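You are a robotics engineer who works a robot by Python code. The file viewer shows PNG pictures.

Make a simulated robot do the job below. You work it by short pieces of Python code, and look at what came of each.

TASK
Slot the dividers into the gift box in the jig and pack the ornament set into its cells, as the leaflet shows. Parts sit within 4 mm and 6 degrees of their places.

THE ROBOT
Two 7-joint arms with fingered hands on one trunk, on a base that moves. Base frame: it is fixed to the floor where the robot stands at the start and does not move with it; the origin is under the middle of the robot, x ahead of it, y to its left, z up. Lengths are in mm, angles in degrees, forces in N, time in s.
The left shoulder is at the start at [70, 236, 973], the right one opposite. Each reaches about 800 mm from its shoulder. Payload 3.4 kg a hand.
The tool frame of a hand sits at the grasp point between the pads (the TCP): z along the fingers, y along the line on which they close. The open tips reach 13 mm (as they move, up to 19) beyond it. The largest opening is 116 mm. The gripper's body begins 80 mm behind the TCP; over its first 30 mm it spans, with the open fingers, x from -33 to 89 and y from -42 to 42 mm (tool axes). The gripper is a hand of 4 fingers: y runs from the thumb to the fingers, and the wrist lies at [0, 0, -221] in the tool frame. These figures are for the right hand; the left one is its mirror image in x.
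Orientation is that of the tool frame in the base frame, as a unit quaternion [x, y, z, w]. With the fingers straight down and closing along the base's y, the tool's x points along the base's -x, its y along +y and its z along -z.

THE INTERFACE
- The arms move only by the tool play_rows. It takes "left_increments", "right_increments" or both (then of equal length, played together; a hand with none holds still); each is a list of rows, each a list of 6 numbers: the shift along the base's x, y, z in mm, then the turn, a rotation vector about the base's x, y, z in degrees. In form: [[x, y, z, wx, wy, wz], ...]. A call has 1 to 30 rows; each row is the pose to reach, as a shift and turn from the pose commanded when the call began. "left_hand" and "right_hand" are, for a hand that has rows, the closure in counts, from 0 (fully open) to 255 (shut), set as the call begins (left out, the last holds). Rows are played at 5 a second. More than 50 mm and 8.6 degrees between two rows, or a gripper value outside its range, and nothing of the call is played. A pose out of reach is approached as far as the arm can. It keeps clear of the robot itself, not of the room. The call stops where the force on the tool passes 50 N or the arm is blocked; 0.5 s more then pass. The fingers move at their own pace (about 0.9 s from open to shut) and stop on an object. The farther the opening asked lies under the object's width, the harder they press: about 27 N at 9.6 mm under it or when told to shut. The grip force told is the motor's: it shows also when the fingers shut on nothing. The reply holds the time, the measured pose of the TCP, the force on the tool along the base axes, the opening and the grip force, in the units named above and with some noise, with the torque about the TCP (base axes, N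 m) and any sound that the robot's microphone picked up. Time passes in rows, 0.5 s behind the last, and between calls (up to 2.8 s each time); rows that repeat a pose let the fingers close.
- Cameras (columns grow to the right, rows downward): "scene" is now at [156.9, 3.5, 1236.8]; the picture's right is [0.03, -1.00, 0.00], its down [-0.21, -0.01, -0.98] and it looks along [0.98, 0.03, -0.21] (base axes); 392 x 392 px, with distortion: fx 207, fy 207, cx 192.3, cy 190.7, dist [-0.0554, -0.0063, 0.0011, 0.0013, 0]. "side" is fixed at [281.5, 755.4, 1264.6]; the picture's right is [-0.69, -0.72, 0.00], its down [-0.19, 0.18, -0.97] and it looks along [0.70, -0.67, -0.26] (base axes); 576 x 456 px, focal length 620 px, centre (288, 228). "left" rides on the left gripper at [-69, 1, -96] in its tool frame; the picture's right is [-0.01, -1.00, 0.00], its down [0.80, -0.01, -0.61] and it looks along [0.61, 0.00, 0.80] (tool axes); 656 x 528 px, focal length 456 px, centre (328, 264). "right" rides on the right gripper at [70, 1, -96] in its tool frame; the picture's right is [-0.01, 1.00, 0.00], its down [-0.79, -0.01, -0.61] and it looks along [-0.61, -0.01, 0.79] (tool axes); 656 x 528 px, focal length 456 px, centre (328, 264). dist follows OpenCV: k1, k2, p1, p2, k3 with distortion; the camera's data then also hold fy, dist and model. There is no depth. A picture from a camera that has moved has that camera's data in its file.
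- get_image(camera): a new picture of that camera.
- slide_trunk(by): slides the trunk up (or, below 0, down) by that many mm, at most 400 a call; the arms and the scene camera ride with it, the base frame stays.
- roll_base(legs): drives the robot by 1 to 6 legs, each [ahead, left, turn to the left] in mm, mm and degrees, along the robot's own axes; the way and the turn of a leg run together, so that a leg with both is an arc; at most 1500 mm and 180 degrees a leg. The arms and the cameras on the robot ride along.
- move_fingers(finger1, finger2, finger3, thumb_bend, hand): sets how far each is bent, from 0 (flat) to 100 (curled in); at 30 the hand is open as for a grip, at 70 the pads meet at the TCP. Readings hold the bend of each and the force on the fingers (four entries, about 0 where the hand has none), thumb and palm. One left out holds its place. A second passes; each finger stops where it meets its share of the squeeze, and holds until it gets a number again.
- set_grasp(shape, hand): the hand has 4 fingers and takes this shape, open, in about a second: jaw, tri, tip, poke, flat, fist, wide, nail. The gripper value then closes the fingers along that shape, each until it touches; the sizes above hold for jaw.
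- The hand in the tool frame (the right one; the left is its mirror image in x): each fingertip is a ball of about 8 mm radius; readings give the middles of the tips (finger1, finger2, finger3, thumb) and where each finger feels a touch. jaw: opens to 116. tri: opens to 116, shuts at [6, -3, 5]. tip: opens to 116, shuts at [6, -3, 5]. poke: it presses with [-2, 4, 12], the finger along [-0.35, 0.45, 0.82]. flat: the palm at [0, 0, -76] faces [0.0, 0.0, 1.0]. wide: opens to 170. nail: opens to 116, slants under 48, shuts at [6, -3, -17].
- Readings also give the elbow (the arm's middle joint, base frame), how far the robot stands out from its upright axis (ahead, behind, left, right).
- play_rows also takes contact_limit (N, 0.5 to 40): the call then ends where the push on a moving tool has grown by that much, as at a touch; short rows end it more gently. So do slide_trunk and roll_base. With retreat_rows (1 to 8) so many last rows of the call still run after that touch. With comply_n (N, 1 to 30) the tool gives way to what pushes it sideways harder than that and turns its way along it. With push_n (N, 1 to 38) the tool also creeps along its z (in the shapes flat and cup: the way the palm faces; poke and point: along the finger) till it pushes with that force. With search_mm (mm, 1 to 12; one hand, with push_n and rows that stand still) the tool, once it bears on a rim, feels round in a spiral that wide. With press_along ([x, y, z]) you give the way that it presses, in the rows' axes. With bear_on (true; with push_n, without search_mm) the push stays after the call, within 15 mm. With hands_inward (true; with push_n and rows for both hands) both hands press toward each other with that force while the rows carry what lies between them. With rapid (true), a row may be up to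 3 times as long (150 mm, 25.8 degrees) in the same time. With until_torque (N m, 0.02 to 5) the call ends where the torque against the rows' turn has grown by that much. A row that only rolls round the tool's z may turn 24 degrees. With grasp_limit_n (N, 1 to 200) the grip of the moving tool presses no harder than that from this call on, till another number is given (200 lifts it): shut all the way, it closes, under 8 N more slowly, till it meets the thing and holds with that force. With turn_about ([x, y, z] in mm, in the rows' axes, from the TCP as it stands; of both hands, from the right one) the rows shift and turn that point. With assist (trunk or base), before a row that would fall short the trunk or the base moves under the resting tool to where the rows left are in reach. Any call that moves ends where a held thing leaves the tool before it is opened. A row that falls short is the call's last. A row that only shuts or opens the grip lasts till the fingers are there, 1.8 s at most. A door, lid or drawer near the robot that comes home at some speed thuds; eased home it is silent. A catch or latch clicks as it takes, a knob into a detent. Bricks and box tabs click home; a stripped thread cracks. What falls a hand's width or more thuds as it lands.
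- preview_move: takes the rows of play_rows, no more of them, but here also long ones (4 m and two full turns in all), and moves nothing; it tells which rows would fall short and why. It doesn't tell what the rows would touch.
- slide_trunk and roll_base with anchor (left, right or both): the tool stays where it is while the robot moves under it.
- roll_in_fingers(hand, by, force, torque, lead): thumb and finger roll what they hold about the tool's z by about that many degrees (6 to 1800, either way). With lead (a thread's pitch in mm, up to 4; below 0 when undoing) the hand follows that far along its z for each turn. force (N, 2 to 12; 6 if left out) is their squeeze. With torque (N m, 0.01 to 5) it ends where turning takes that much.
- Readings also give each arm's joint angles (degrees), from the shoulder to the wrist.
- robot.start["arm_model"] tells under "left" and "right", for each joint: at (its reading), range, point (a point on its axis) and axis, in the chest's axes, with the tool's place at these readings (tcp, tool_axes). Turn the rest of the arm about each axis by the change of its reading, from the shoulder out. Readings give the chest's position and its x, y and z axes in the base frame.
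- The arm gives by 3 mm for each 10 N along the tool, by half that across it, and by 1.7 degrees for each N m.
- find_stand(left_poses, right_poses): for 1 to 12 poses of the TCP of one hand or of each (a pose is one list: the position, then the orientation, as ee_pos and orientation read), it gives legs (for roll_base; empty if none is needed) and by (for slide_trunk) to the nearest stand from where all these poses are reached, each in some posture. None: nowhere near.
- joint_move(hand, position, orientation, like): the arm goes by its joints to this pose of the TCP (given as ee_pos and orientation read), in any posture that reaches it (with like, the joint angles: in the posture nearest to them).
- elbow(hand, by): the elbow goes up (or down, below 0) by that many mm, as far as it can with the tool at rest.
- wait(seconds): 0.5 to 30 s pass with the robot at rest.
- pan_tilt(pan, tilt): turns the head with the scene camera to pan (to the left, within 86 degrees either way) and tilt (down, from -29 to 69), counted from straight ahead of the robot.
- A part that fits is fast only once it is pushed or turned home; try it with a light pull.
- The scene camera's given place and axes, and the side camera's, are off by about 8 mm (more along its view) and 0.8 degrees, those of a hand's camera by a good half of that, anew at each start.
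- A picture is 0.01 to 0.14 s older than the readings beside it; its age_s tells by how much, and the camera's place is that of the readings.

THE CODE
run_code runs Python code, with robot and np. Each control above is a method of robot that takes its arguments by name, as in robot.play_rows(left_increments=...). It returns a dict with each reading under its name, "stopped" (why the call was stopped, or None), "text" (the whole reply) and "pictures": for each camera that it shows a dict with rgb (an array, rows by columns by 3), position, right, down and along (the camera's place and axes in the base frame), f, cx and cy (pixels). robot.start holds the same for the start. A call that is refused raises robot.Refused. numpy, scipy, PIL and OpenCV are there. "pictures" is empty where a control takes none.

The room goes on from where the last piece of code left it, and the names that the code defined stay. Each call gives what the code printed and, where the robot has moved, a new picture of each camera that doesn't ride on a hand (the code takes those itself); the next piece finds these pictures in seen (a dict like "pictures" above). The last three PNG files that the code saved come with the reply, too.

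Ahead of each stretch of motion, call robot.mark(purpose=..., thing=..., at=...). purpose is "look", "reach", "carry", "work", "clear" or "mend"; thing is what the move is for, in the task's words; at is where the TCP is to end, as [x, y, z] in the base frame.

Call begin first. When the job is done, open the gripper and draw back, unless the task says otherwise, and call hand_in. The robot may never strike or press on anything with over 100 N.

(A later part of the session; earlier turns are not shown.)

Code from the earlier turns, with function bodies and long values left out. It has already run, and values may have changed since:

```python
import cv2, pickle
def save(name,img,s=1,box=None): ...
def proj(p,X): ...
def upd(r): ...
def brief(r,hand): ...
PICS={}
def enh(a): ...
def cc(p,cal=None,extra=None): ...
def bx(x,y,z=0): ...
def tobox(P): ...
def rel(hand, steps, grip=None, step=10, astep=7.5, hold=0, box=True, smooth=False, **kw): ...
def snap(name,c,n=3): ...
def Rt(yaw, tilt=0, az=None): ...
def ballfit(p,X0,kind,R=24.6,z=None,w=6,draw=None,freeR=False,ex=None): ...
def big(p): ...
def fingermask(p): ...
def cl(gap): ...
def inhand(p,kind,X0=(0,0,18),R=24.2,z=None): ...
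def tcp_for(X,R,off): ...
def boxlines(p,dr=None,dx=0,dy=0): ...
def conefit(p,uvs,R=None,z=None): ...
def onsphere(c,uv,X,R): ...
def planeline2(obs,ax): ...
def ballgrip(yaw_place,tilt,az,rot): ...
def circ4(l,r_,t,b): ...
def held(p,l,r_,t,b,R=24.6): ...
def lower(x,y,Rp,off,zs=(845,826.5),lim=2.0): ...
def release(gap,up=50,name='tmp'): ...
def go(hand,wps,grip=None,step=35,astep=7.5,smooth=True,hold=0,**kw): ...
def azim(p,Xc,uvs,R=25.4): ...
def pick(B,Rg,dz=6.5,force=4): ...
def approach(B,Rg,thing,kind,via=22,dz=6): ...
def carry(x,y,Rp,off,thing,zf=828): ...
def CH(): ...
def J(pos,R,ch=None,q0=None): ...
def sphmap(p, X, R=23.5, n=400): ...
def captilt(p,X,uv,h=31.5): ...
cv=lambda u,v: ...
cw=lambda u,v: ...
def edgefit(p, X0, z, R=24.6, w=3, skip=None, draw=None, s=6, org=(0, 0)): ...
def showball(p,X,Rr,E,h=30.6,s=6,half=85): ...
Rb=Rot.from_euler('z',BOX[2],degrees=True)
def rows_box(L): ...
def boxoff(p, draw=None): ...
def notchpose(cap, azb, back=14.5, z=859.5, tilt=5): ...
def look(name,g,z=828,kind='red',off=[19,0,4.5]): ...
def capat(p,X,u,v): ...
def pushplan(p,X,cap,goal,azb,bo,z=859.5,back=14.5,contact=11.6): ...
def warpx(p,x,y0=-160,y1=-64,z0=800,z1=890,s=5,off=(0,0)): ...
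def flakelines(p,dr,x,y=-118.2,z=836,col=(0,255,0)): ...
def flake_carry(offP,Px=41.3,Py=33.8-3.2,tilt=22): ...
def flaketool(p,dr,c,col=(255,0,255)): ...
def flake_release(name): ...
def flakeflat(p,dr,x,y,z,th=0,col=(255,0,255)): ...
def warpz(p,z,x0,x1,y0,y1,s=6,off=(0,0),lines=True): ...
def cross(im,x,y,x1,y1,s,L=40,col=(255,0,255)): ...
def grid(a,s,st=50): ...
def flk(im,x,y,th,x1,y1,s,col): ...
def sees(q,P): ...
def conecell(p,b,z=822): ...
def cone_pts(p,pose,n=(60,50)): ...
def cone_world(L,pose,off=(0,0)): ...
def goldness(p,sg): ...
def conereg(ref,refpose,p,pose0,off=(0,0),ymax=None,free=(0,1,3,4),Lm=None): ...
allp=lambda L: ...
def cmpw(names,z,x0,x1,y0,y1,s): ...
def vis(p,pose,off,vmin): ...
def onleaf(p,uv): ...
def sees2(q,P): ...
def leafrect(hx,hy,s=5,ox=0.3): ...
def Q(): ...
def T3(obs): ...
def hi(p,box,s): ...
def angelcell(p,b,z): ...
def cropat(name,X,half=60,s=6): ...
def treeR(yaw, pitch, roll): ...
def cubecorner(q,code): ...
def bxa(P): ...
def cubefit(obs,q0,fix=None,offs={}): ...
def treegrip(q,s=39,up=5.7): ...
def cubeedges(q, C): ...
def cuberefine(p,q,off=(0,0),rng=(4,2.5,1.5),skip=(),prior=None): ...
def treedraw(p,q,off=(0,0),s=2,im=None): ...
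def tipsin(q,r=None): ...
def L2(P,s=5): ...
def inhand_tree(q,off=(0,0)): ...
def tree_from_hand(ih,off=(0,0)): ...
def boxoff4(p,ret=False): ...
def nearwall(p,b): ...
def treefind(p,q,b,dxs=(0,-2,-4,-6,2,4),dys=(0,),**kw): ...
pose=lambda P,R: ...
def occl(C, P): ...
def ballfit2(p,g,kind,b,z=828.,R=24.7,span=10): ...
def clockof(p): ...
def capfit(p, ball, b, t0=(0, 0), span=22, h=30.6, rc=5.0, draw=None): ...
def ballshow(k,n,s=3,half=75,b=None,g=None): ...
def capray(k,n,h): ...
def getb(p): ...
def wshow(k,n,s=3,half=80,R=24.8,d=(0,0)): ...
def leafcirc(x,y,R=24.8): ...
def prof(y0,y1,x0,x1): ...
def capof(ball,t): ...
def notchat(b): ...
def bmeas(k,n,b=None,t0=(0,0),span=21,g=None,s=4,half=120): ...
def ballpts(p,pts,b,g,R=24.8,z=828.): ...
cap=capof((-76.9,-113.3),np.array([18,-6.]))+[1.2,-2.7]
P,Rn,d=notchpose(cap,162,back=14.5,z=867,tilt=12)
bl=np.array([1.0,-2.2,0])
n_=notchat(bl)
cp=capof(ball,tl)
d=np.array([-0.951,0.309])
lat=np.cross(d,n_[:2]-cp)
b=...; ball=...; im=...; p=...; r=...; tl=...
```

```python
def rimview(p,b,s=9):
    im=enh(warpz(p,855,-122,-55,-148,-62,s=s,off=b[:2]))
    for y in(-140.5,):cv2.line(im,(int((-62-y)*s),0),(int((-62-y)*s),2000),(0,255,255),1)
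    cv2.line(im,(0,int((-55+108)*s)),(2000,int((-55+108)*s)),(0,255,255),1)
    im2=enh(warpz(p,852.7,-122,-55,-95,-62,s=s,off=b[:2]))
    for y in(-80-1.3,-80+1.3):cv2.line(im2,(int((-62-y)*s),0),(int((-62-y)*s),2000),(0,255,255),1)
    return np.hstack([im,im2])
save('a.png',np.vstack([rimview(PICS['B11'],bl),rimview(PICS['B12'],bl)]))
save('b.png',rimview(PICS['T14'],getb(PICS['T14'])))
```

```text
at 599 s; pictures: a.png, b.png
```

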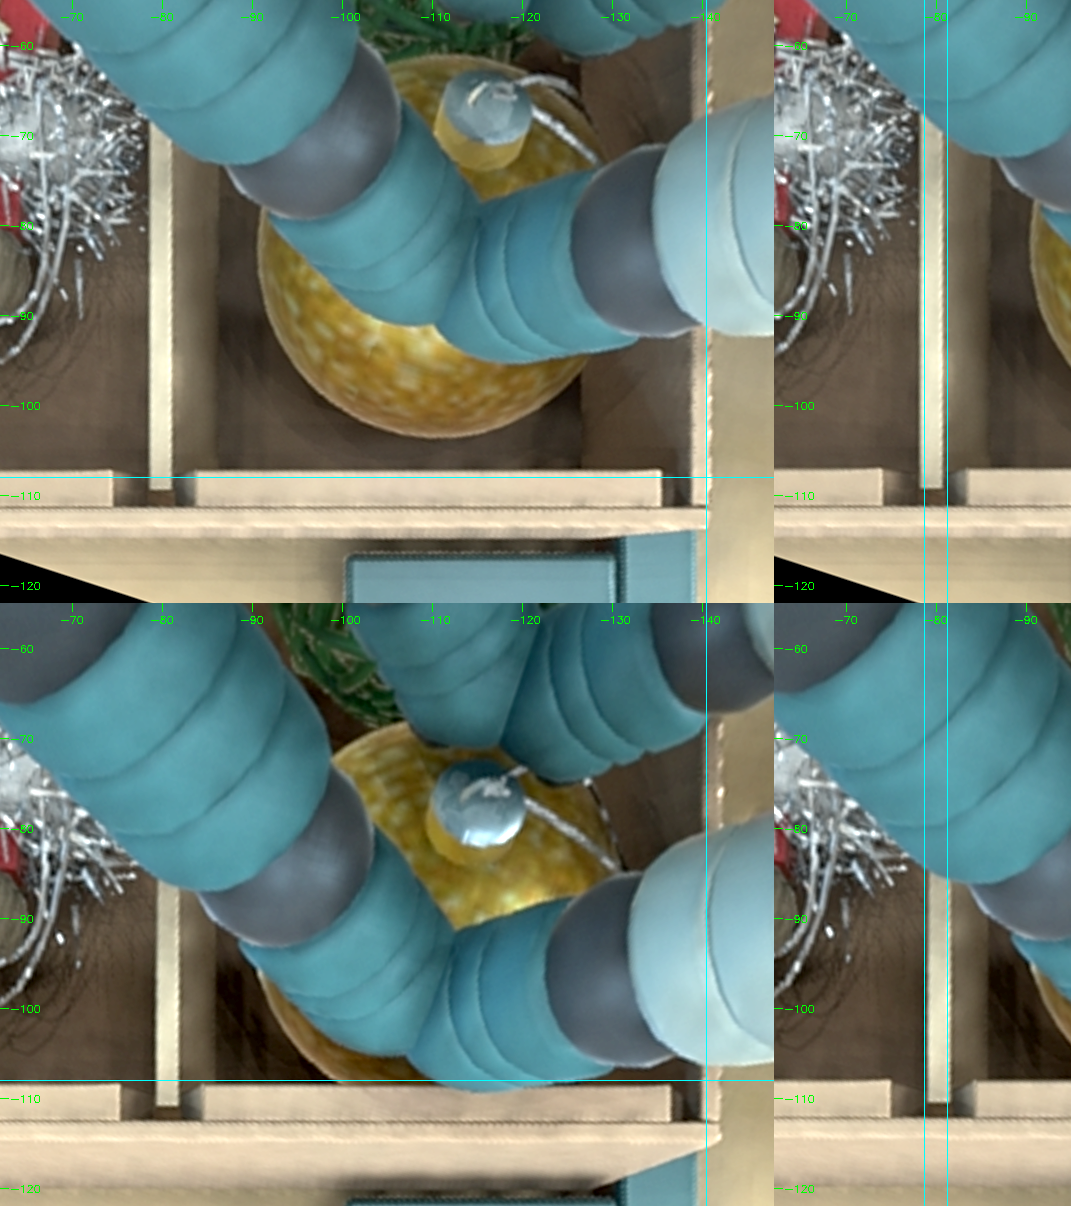

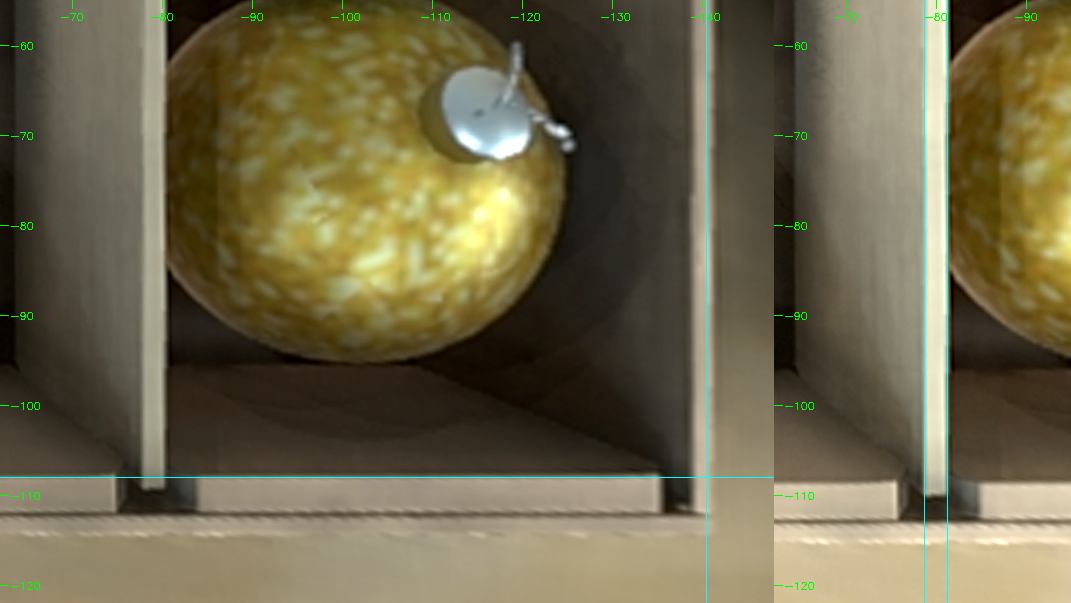

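```python
r=rel('left',[(-6.0,2.9,0.1)],step=1.2,contact_limit=2.0)
p=snap('B13','left',4);print(r['left_finger forces'],notchat(bl))
save('a.png',rimview(p,bl));save('b.png',big(p))
```

```text
t 601.2 stop None pos [928.0, 77.4, 868.1] yaw 166.74 z [-0.204, 0.052, -0.978] F [0.0, -0.3, 0.2] M [-0.04, -0.02, 0.01] gap 0.3 gf 20.0 q [35.1, 106.4, -78.4, 128.7, -100.5, 59.6, 118.3]
    ["left joints allow a turn about the tool's z of: [290.0, -50.0]"]
   box [ -88.4 -109.2  868.1]
[0.0, 0.0, 0.0, 0.0, 0.1, 0.0] [ -72.8 -113.   860.5]
at 601 s; pictures: scene, side, a.png, b.png
```

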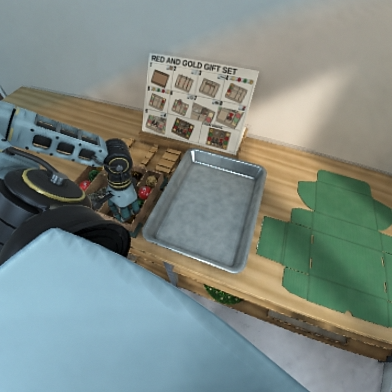

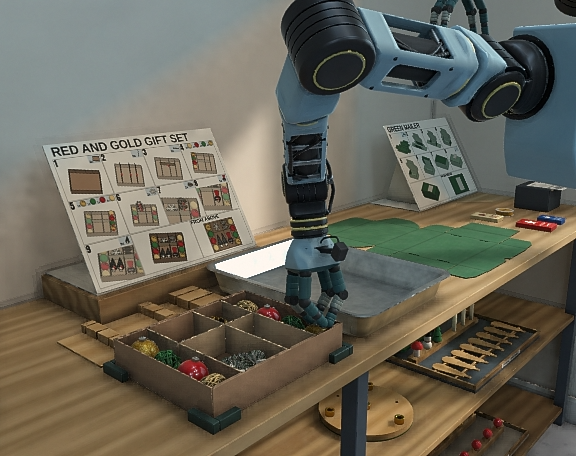

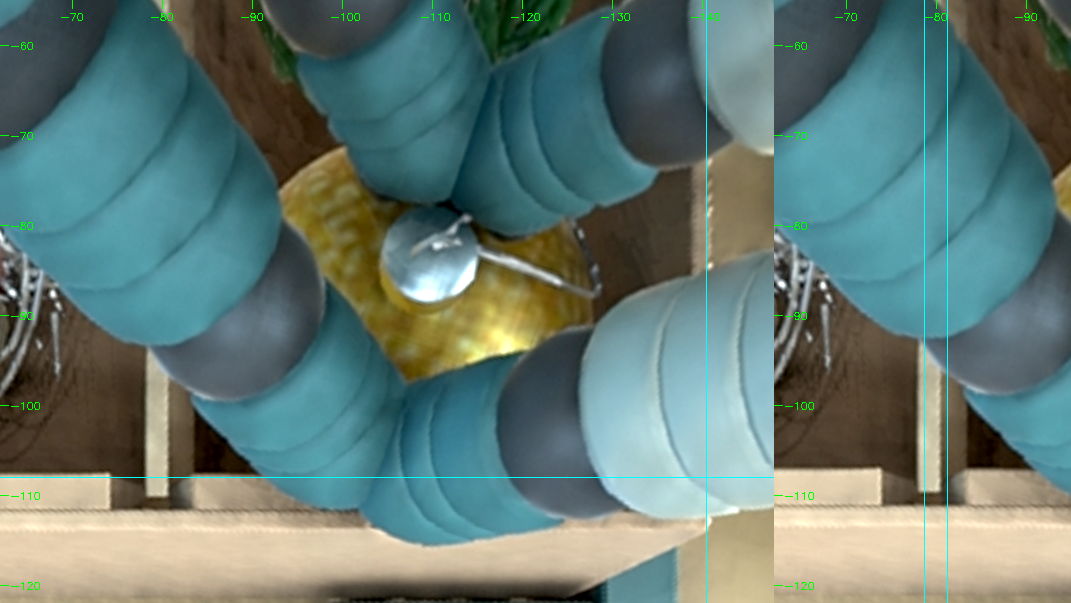

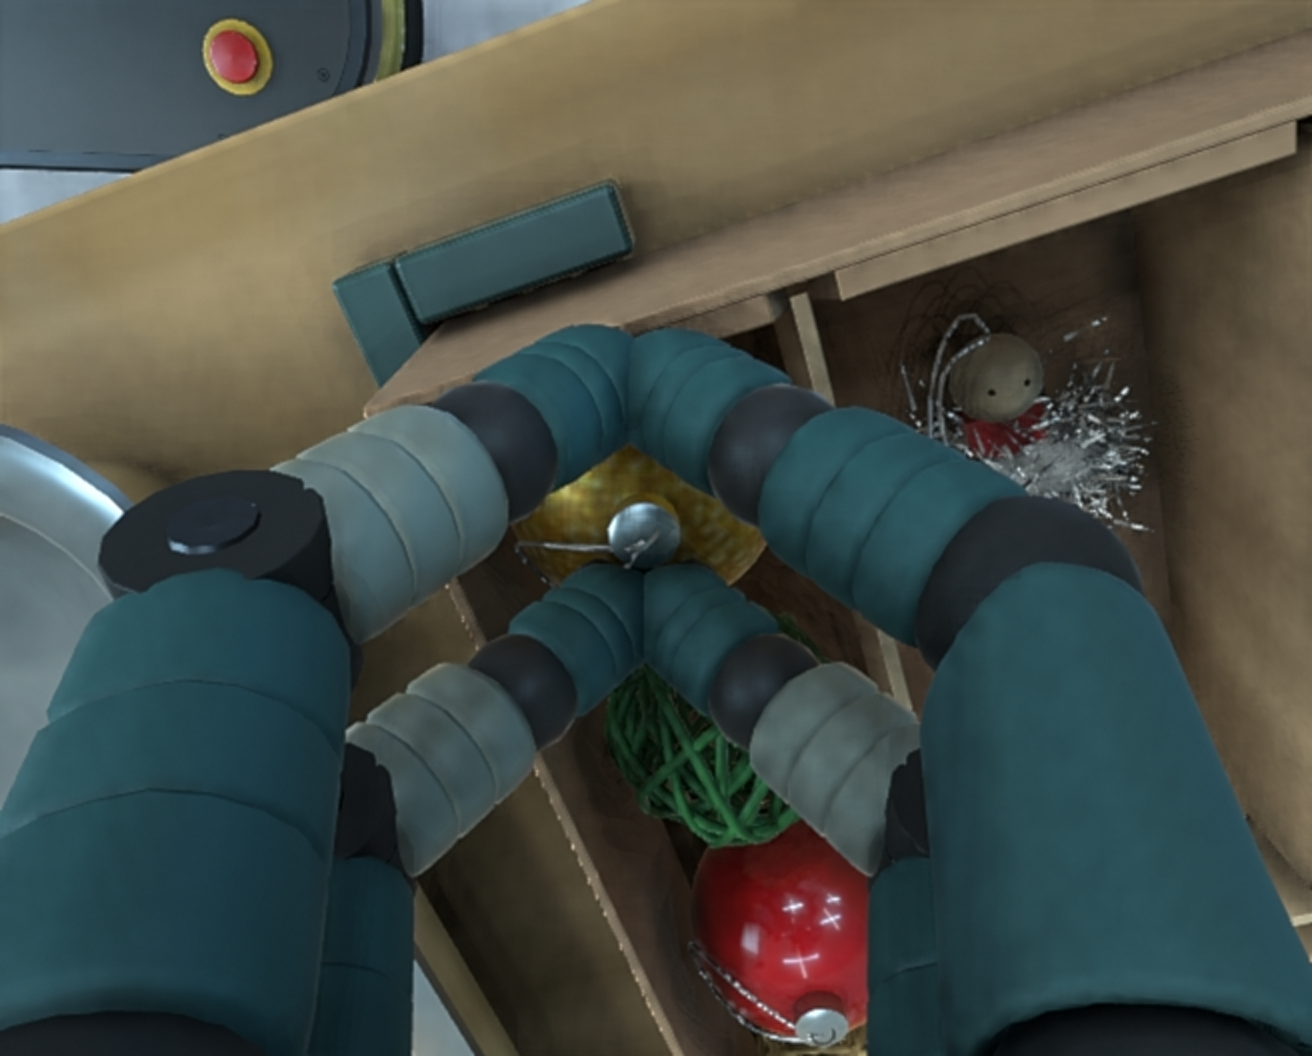

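```python
robot.mark(purpose='clear',thing='gold bauble',at=bx(-60,-100,915).tolist())
r=rel('left',[(1.9,-0.6,1.5),(3.5,-1.1,6),(5,-1,16)],step=8)
r=go('left',[(bx(-62,-103,912),Rt(176,6,-5),15)],grip=0,hold=3)
p=snap('B14','left',1);p=snap('B14','left',4);print(boxoff(p),boxoff4(p))
im,ball,tl,b=bmeas('B14','goldR',t0=(-1,0),span=8);im2,ball,tl,b=bmeas('B14','redR',t0=(0,0),span=7)
save('a.png',big(p));save('b.png',np.hstack([im,im2]));save('c.png',rimview(p,b))
```

```text
t 602.2 stop None pos [932.6, 75.3, 881.4] yaw 166.86 z [-0.204, 0.052, -0.978] F [0.1, -0.3, 0.1] M [0.02, 0.02, 0.01] gap 0.3 gf 19.8 q [36.2, 107.7, -76.5, 129.7, -98.1, 61.9, 117.5]
    ["left joints allow a turn about the tool's z of: [290.0, -50.0]"]
   box [ -84.1 -111.7  881.4]
t 603.7 stop None pos [954.0, 86.1, 912.1] yaw 176.09 z [-0.104, 0.004, -0.995] F [0.4, -0.1, 0.3] M [0.02, 0.02, -0.05] gap 114.8 gf 0.1 q [42.6, 114.7, -77.8, 130.9, -93.5, 58.9, 119.8]
    ["left joints allow a turn about the tool's z of: [290.0, -50.0]"]
(array([ 1. , -2.6, -0.1]), 40, 8) (array([ 0.7, -2.7, -0.1,  0.4]), Counter({-80: 63, -13.4: 22, 30.8: 16}))
B14 goldR b [ 1.  -2.6 -0.1] (40, 8) pos [ -83.5 -110.7   24.6] (np.float32(3.8041089), np.int64(96)) err [-2.3  0.5] tilt [-2.2  1. ] 8.2 cap [ -84.6 -110.2] notch [ -44.8 -103.   905.2]
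B14 redR b [ 1.  -2.6 -0.1] (40, 8) pos [  26.8 -110.7   24.8] (np.float32(3.4489608), np.int64(116)) err [-0.8  0.5] tilt [-1.  -0.2] 6.7 cap [  26.3 -110.8] notch [ -44.8 -103.   905.2]
at 604 s; pictures: scene, side, a.png, b.png, c.png
```

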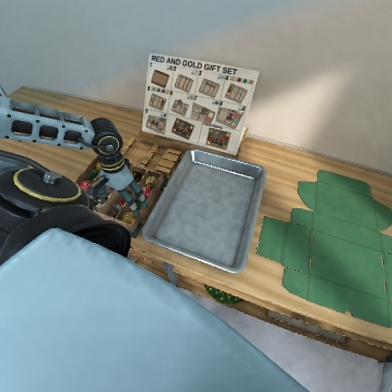

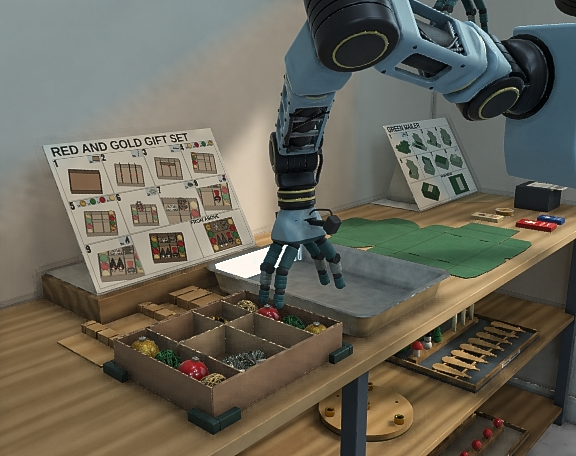

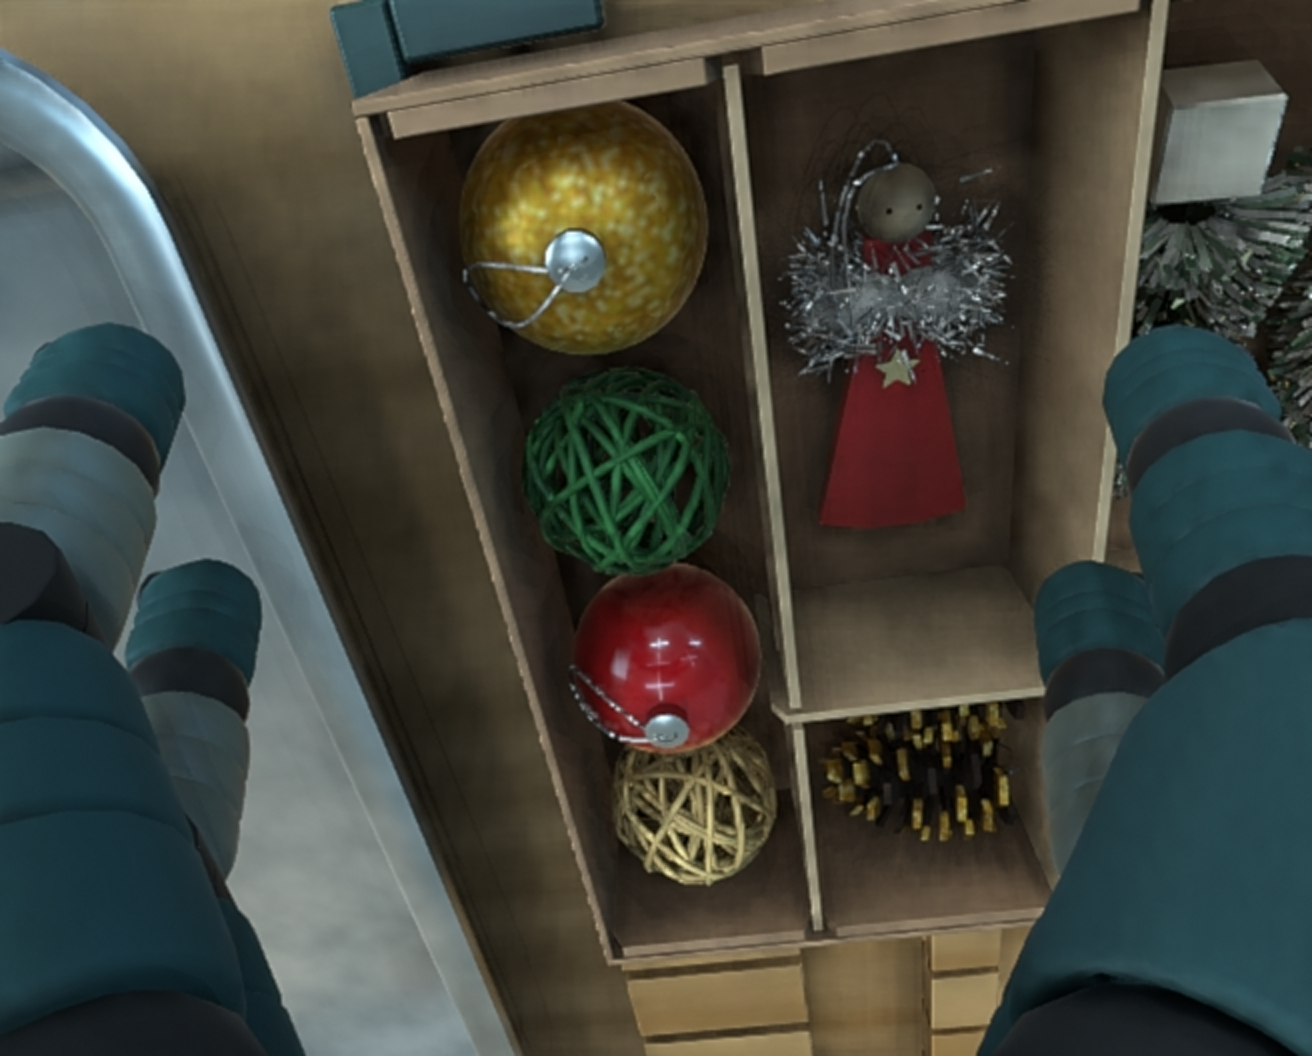

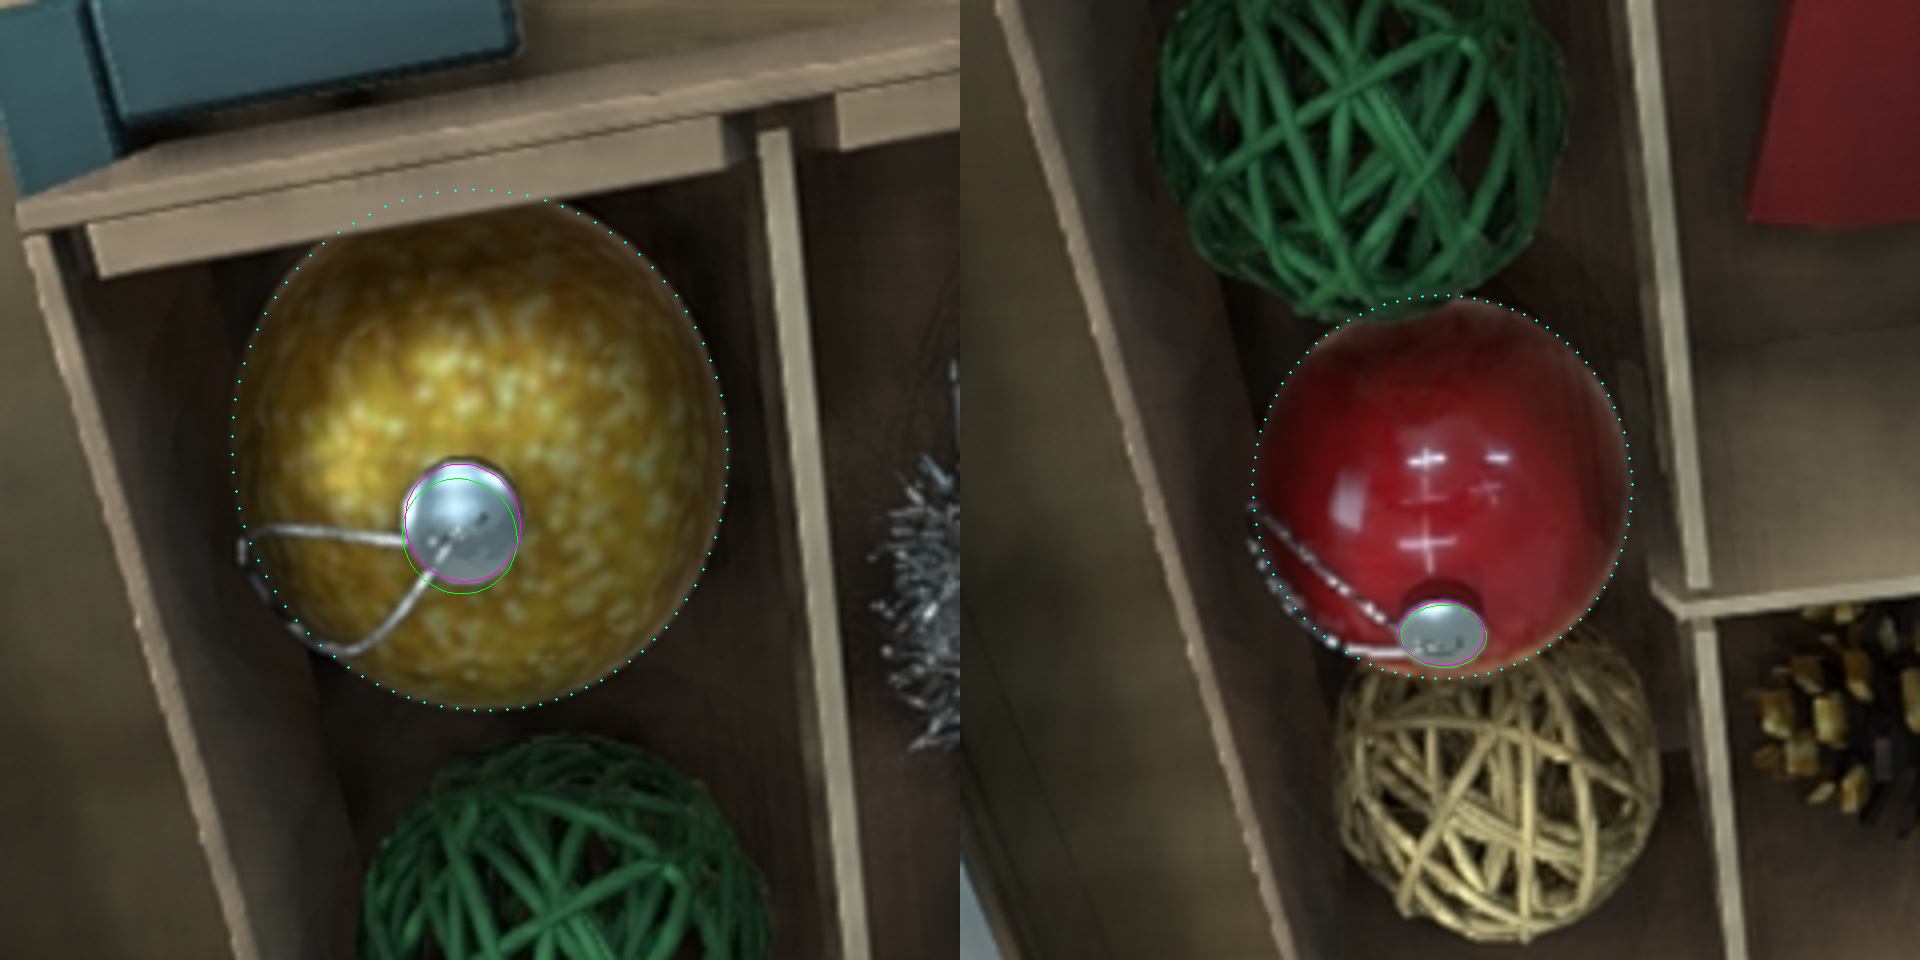

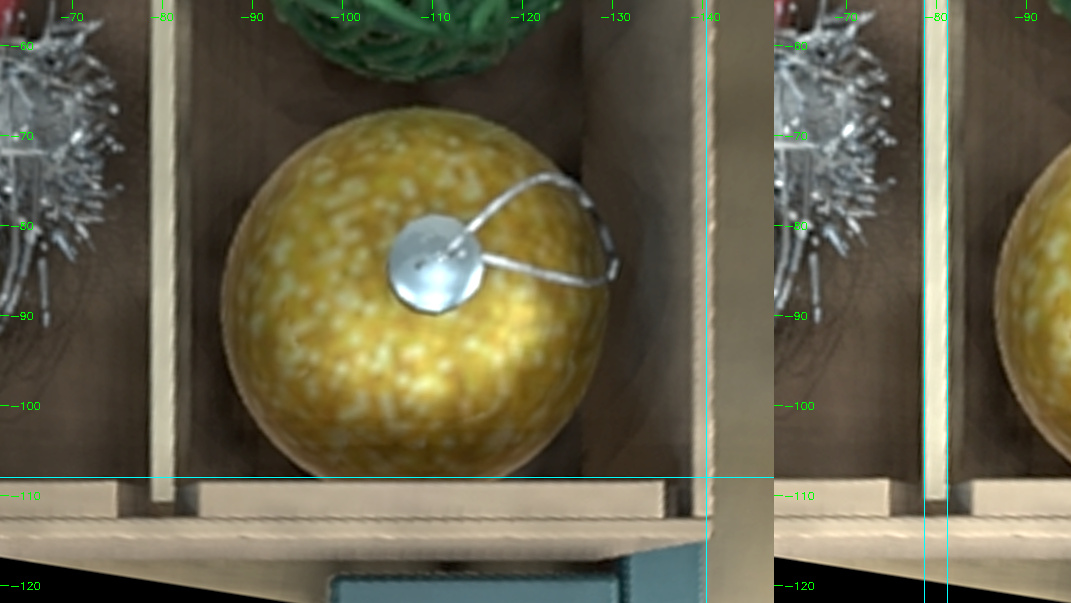

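```python
def topmap(p,X,R=26.0,s=9,ext=30):
    # view of the sphere's upper half as seen from straight above (box axes, x up)
    xs=np.arange(ext,-ext,-1/s);Y,Xx=np.meshgrid(xs,xs);rr=np.minimum(np.hypot(Xx,Y),R);Z=np.sqrt(R*R-rr*rr)
    P=np.array(X)+Rb.apply(np.c_[Xx.ravel(),Y.ravel(),Z.ravel()]);uv=proj(cc(p),P).reshape(*Y.shape,2).astype(np.float32)
    im=enh(cv2.remap(p['rgb'],uv[...,0],uv[...,1],cv2.INTER_CUBIC));im[np.hypot(Xx,Y)>R]=0;c=int(ext*s)
    for a in range(0,360,10):
        d=np.array([-np.sin(np.radians(a)),-np.cos(np.radians(a))]);cv2.line(im,tuple(map(int,c+d*(R+.5)*s)),tuple(map(int,c+d*(R+(3.5 if a%90==0 else 2))*s)),(0,255,0),1)
    cv2.line(im,(c,c),(2*c,c),(0,255,255),1);return im
def tm(k,g,kind,b=None,lab=''):
    p=PICS[k];b=getb(p) if b is None else b;f_=ballfit2(p,g,kind,b,span=5);im=topmap(p,bx(f_[0][0]+b[0],f_[0][1]+b[1],828),s=7);cv2.putText(im,k+lab,(5,20),0,.6,(255,255,0),2);return im
z3=np.zeros(3)
ims=[tm('B14',(-83,-111),'gold',lab=' goldR'),tm('B14',(27,-111),'red',lab=' redR'),tm('B9',(27,-111),'red',lab=' redR'),tm('T5',(-28,112),'red',lab=' redL'),
tm('T21',(-28,112),'red',lab=' redL'),tm('F25',(83,107),'gold',lab=' goldL'),tm('B1',(83,107),'gold',lab=' goldL'),tm('T14',(-77,-113),'gold',lab=' goldR'),
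tm('L43',(5,-253),'red',z3),tm('L49',(-72,-251),'gold',z3),tm('L35',(-65,-357),'gold',z3),tm('L82',(-65,-421),'red',z3)]
save('a.png',np.vstack([np.hstack(ims[i:i+4]) for i in(0,4,8)]))
```

```text
at 604 s; pictures: a.png
```

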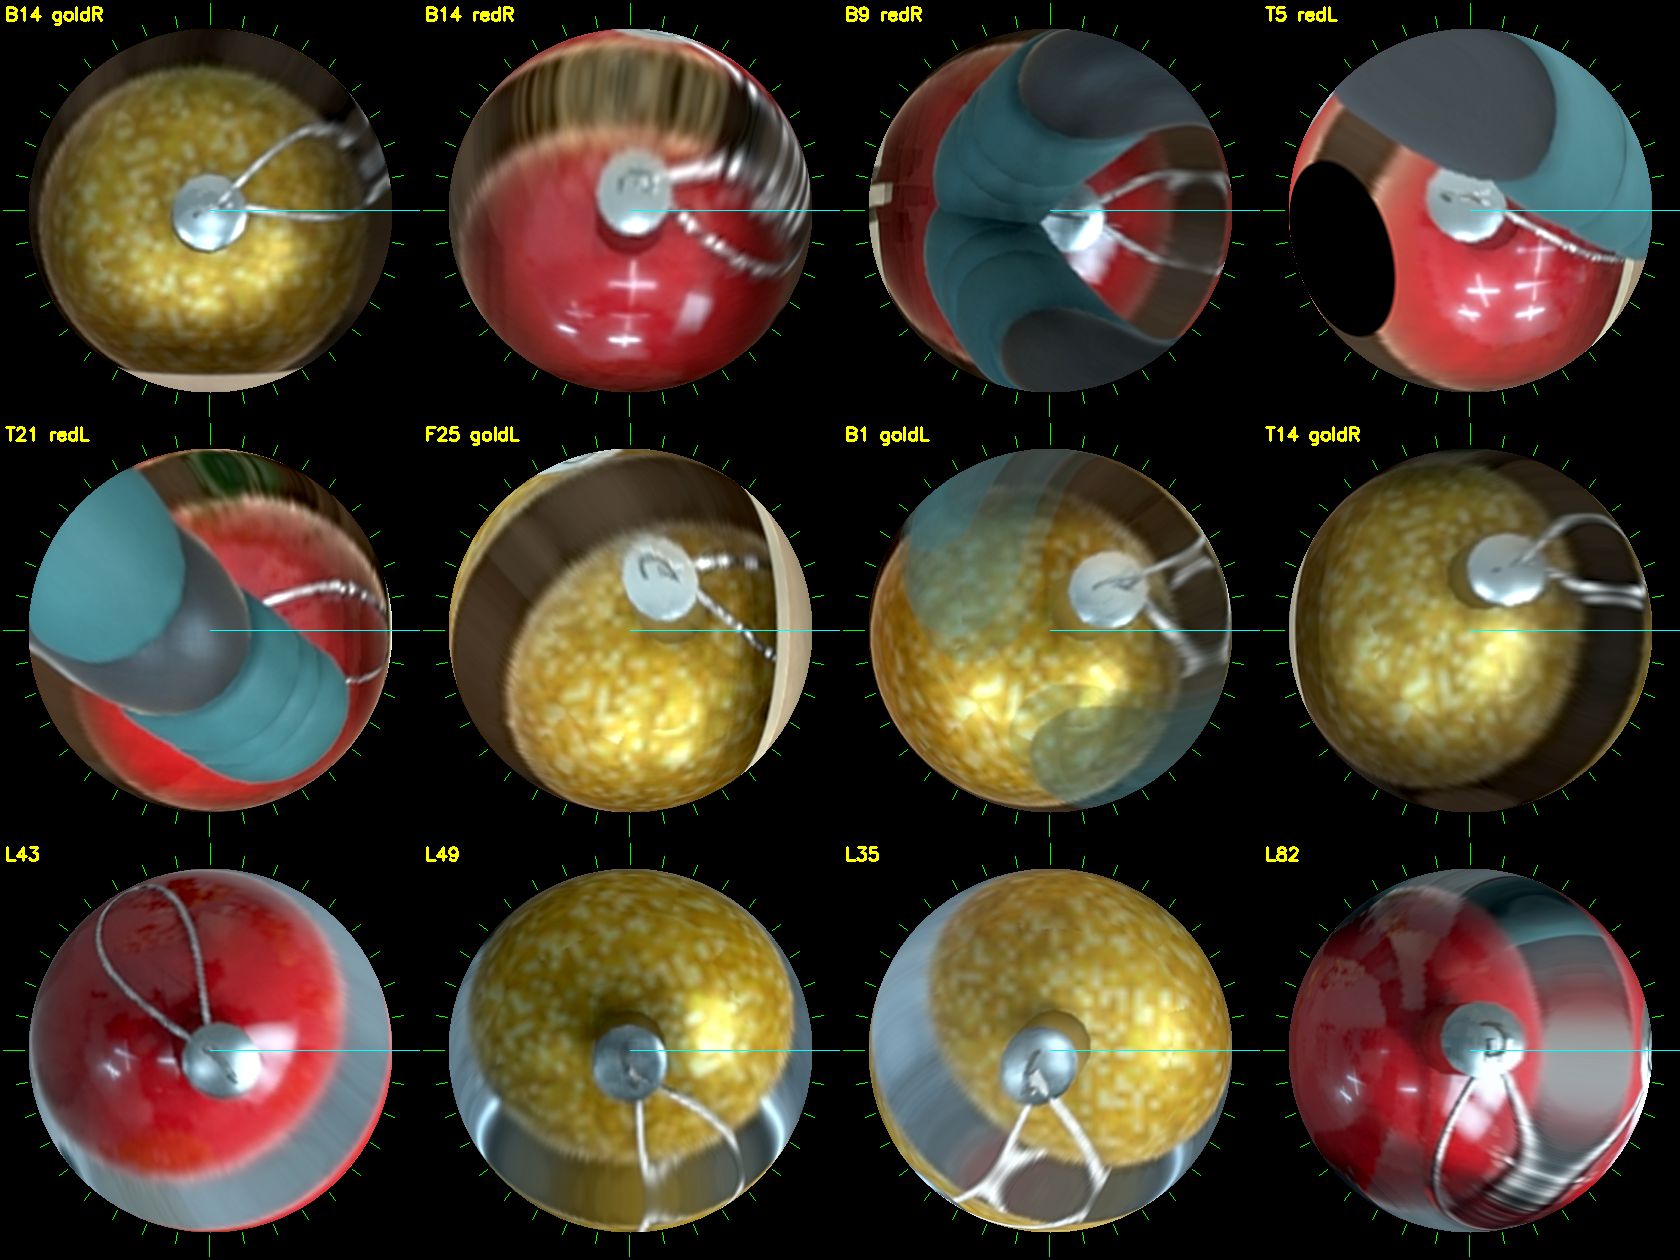

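```python
Rp=Rt(185,7,5);capw=np.array([-84.6+1.0,-110.2-2.6])
P=tcp_for(bx(*capw,867),Rp,[19,0,4.5]);print(tobox(P),J(P,Rp))
robot.mark(purpose='mend',thing='gold bauble',at=(P-[0,0,7.5]).tolist())
r=go('left',[(P+[0,0,12],Rp,14),(P,Rp,6)],grip=cl(20),hold=1)
p=snap('B15','left',1);p=snap('B15','left',3);print(r['left_fingertips'])
im,ball,tl,b=bmeas('B15','goldR',t0=(-2,1),span=6,g=(-83,-111))
save('a.png',big(p));save('b.png',im);save('c.png',rimview(p,b))
```

```text
[-101.9 -112.8  873.8] (array([  39.,  112.,  -85.,  134., -102.,   52.,  135.]), np.float64(0.0))
t 606.0 stop None pos [915.3, 73.6, 874.6] yaw -175.29 z [-0.119, -0.011, -0.993] F [-0.1, 0.1, 0.5] M [0.01, 0.0, -0.01] gap 20.4 gf 0.0 q [38.5, 113.4, -84.8, 134.1, -102.5, 50.9, 134.9]
    ["left joints allow a turn about the tool's z of: [310.0, -40.0]"]
[[-18.8, 16.4, 3.7], [19.9, 15.7, 4.1], [19.3, -16.2, 4.0], [-17.7, -16.9, 3.7]]
B15 goldR b [ 1.1 -2.6 -0.1] (18, 4) pos [ -83.6 -110.9   24.7] (np.float32(4.05281), np.int64(27)) err [-2.4  0.3] tilt [-1.8  1.2] 7.0 cap [ -84.4 -110.3] notch [ -83.6 -110.1  868.4]
at 606 s; pictures: scene, side, a.png, b.png, c.png
```

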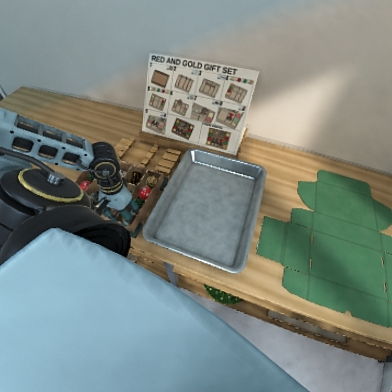

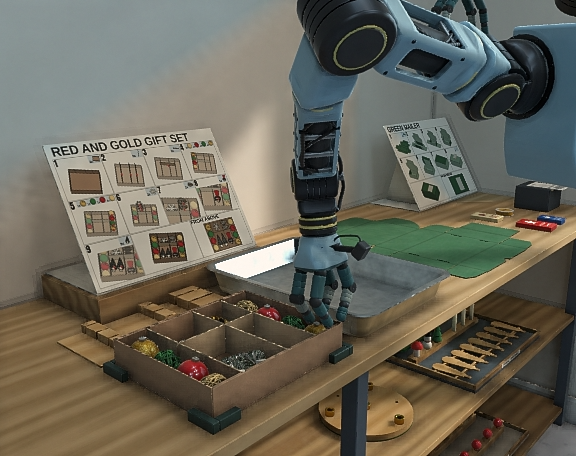

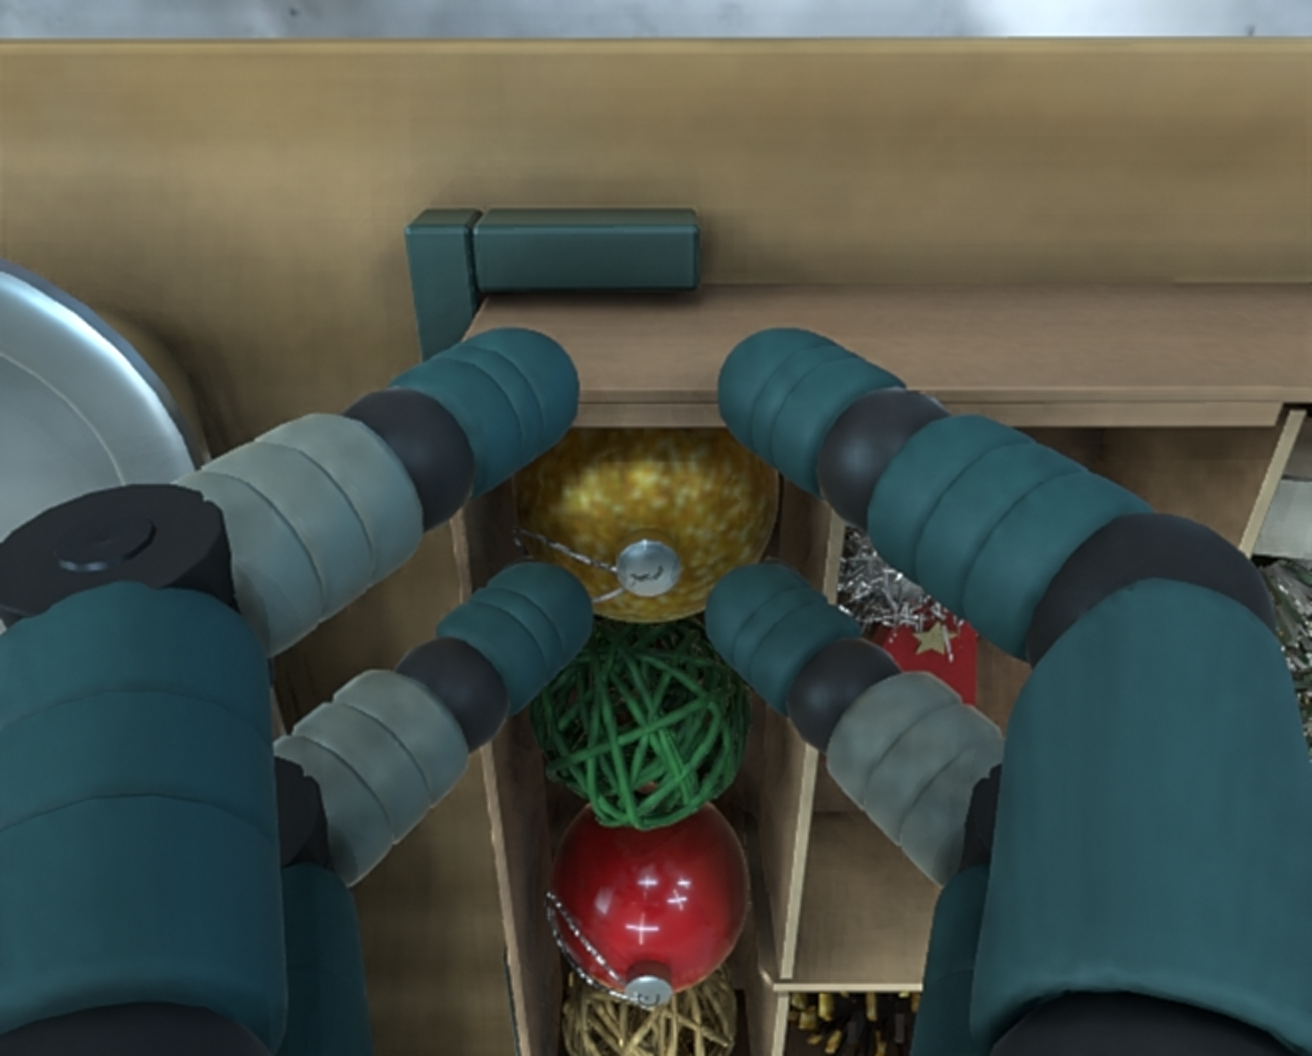

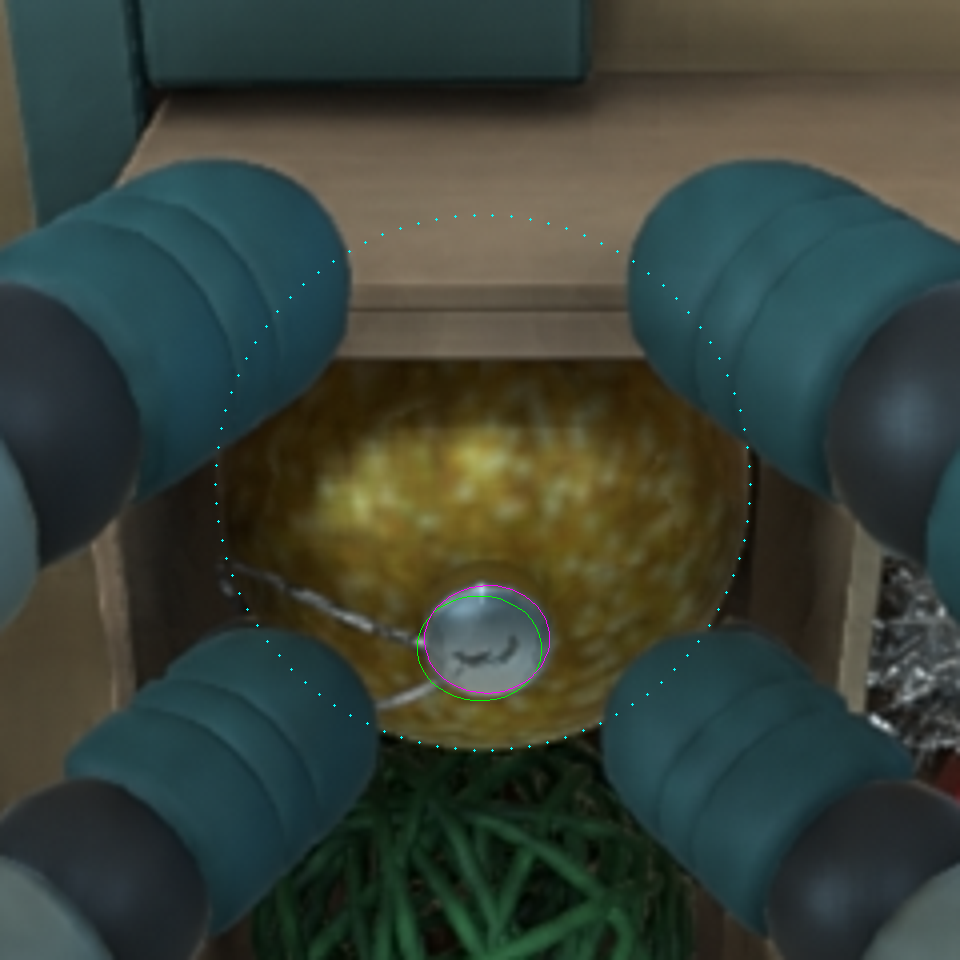

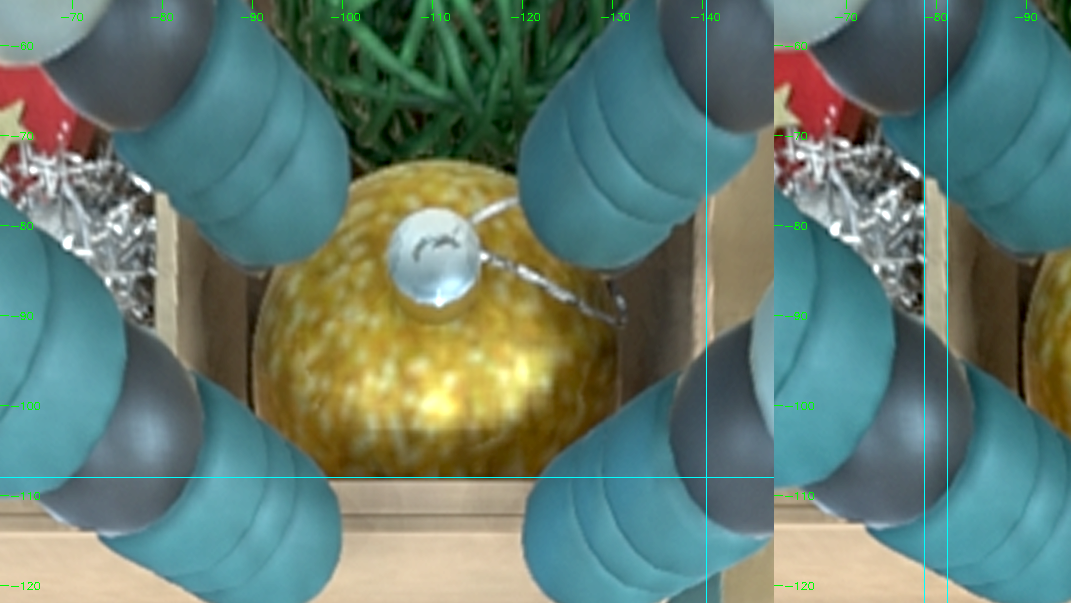

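```python
r=rel('left',[(-0.5,-0.1,-8.4)],step=2.5,contact_limit=1.8)
p=snap('B16','left',3);im,ball,tl,b=bmeas('B16','goldR',t0=(-2,1),span=5,g=(-83,-111));save('c.png',im)
n_=notchat(b);cp=capof(ball,tl);print(n_[:2]-cp)
if r['stopped'] is None and np.abs(n_[:2]-cp).max()<1.5 and abs(n_[2]-859.6)<1.2:
    r=upd(robot.play_rows(left_increments=[[0,0,0,0,0,0]]*2,left_hand=255,grasp_limit_n=2.5));brief(r,'left')
    print(r['left_fingertips'],r['left_finger forces'],r.get('left_touch'),r.get('left_mean force'))
    p=snap('B17','left',3);save('a.png',big(p));save('b.png',rimview(p,b))
```

```text
t 607.2 stop None pos [913.5, 72.4, 866.2] yaw -175.29 z [-0.119, -0.011, -0.993] F [-0.7, -0.3, -0.2] M [0.02, 0.0, 0.01] gap 20.8 gf 0.1 q [37.8, 112.0, -85.6, 133.2, -104.1, 50.0, 136.0]
    ["left joints allow a turn about the tool's z of: [310.0, -30.0]"]
   box [-103.3 -112.9  866.2]
B16 goldR b [ 0.9 -2.4  0. ] (15, 3) pos [ -84.2 -111.5   25.2] (np.float32(3.9078481), np.int64(29)) err [-3.  -0.3] tilt [-0.2  2.8] 6.9 cap [ -84.3 -110.2] notch [ -85.7 -110.5  859.4]
[-1.3 -0.3]
t 609.1 stop None pos [913.6, 72.3, 866.2] yaw -175.29 z [-0.119, -0.011, -0.993] F [0.0, 0.3, 0.8] M [-0.02, 0.0, -0.01] gap 1.3 gf 2.4 q [37.8, 111.9, -85.6, 133.2, -104.1, 50.0, 136.0]
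    ["left joints allow a turn about the tool's z of: [310.0, -30.0]"]
[[-18.9, 7.2, 3.9], [19.2, 12.4, 4.6], [18.5, -10.2, 4.3], [-18.3, -5.8, 4.2]] [0.0, 2.4, 2.5, 0.1, 0.1, 0.0] [None, [19.0, 5.3, 6.3], [18.8, -4.1, 6.2], None] [0.13, 0.0, 0.23]
at 609 s; pictures: scene, side, c.png, a.png, b.png
```

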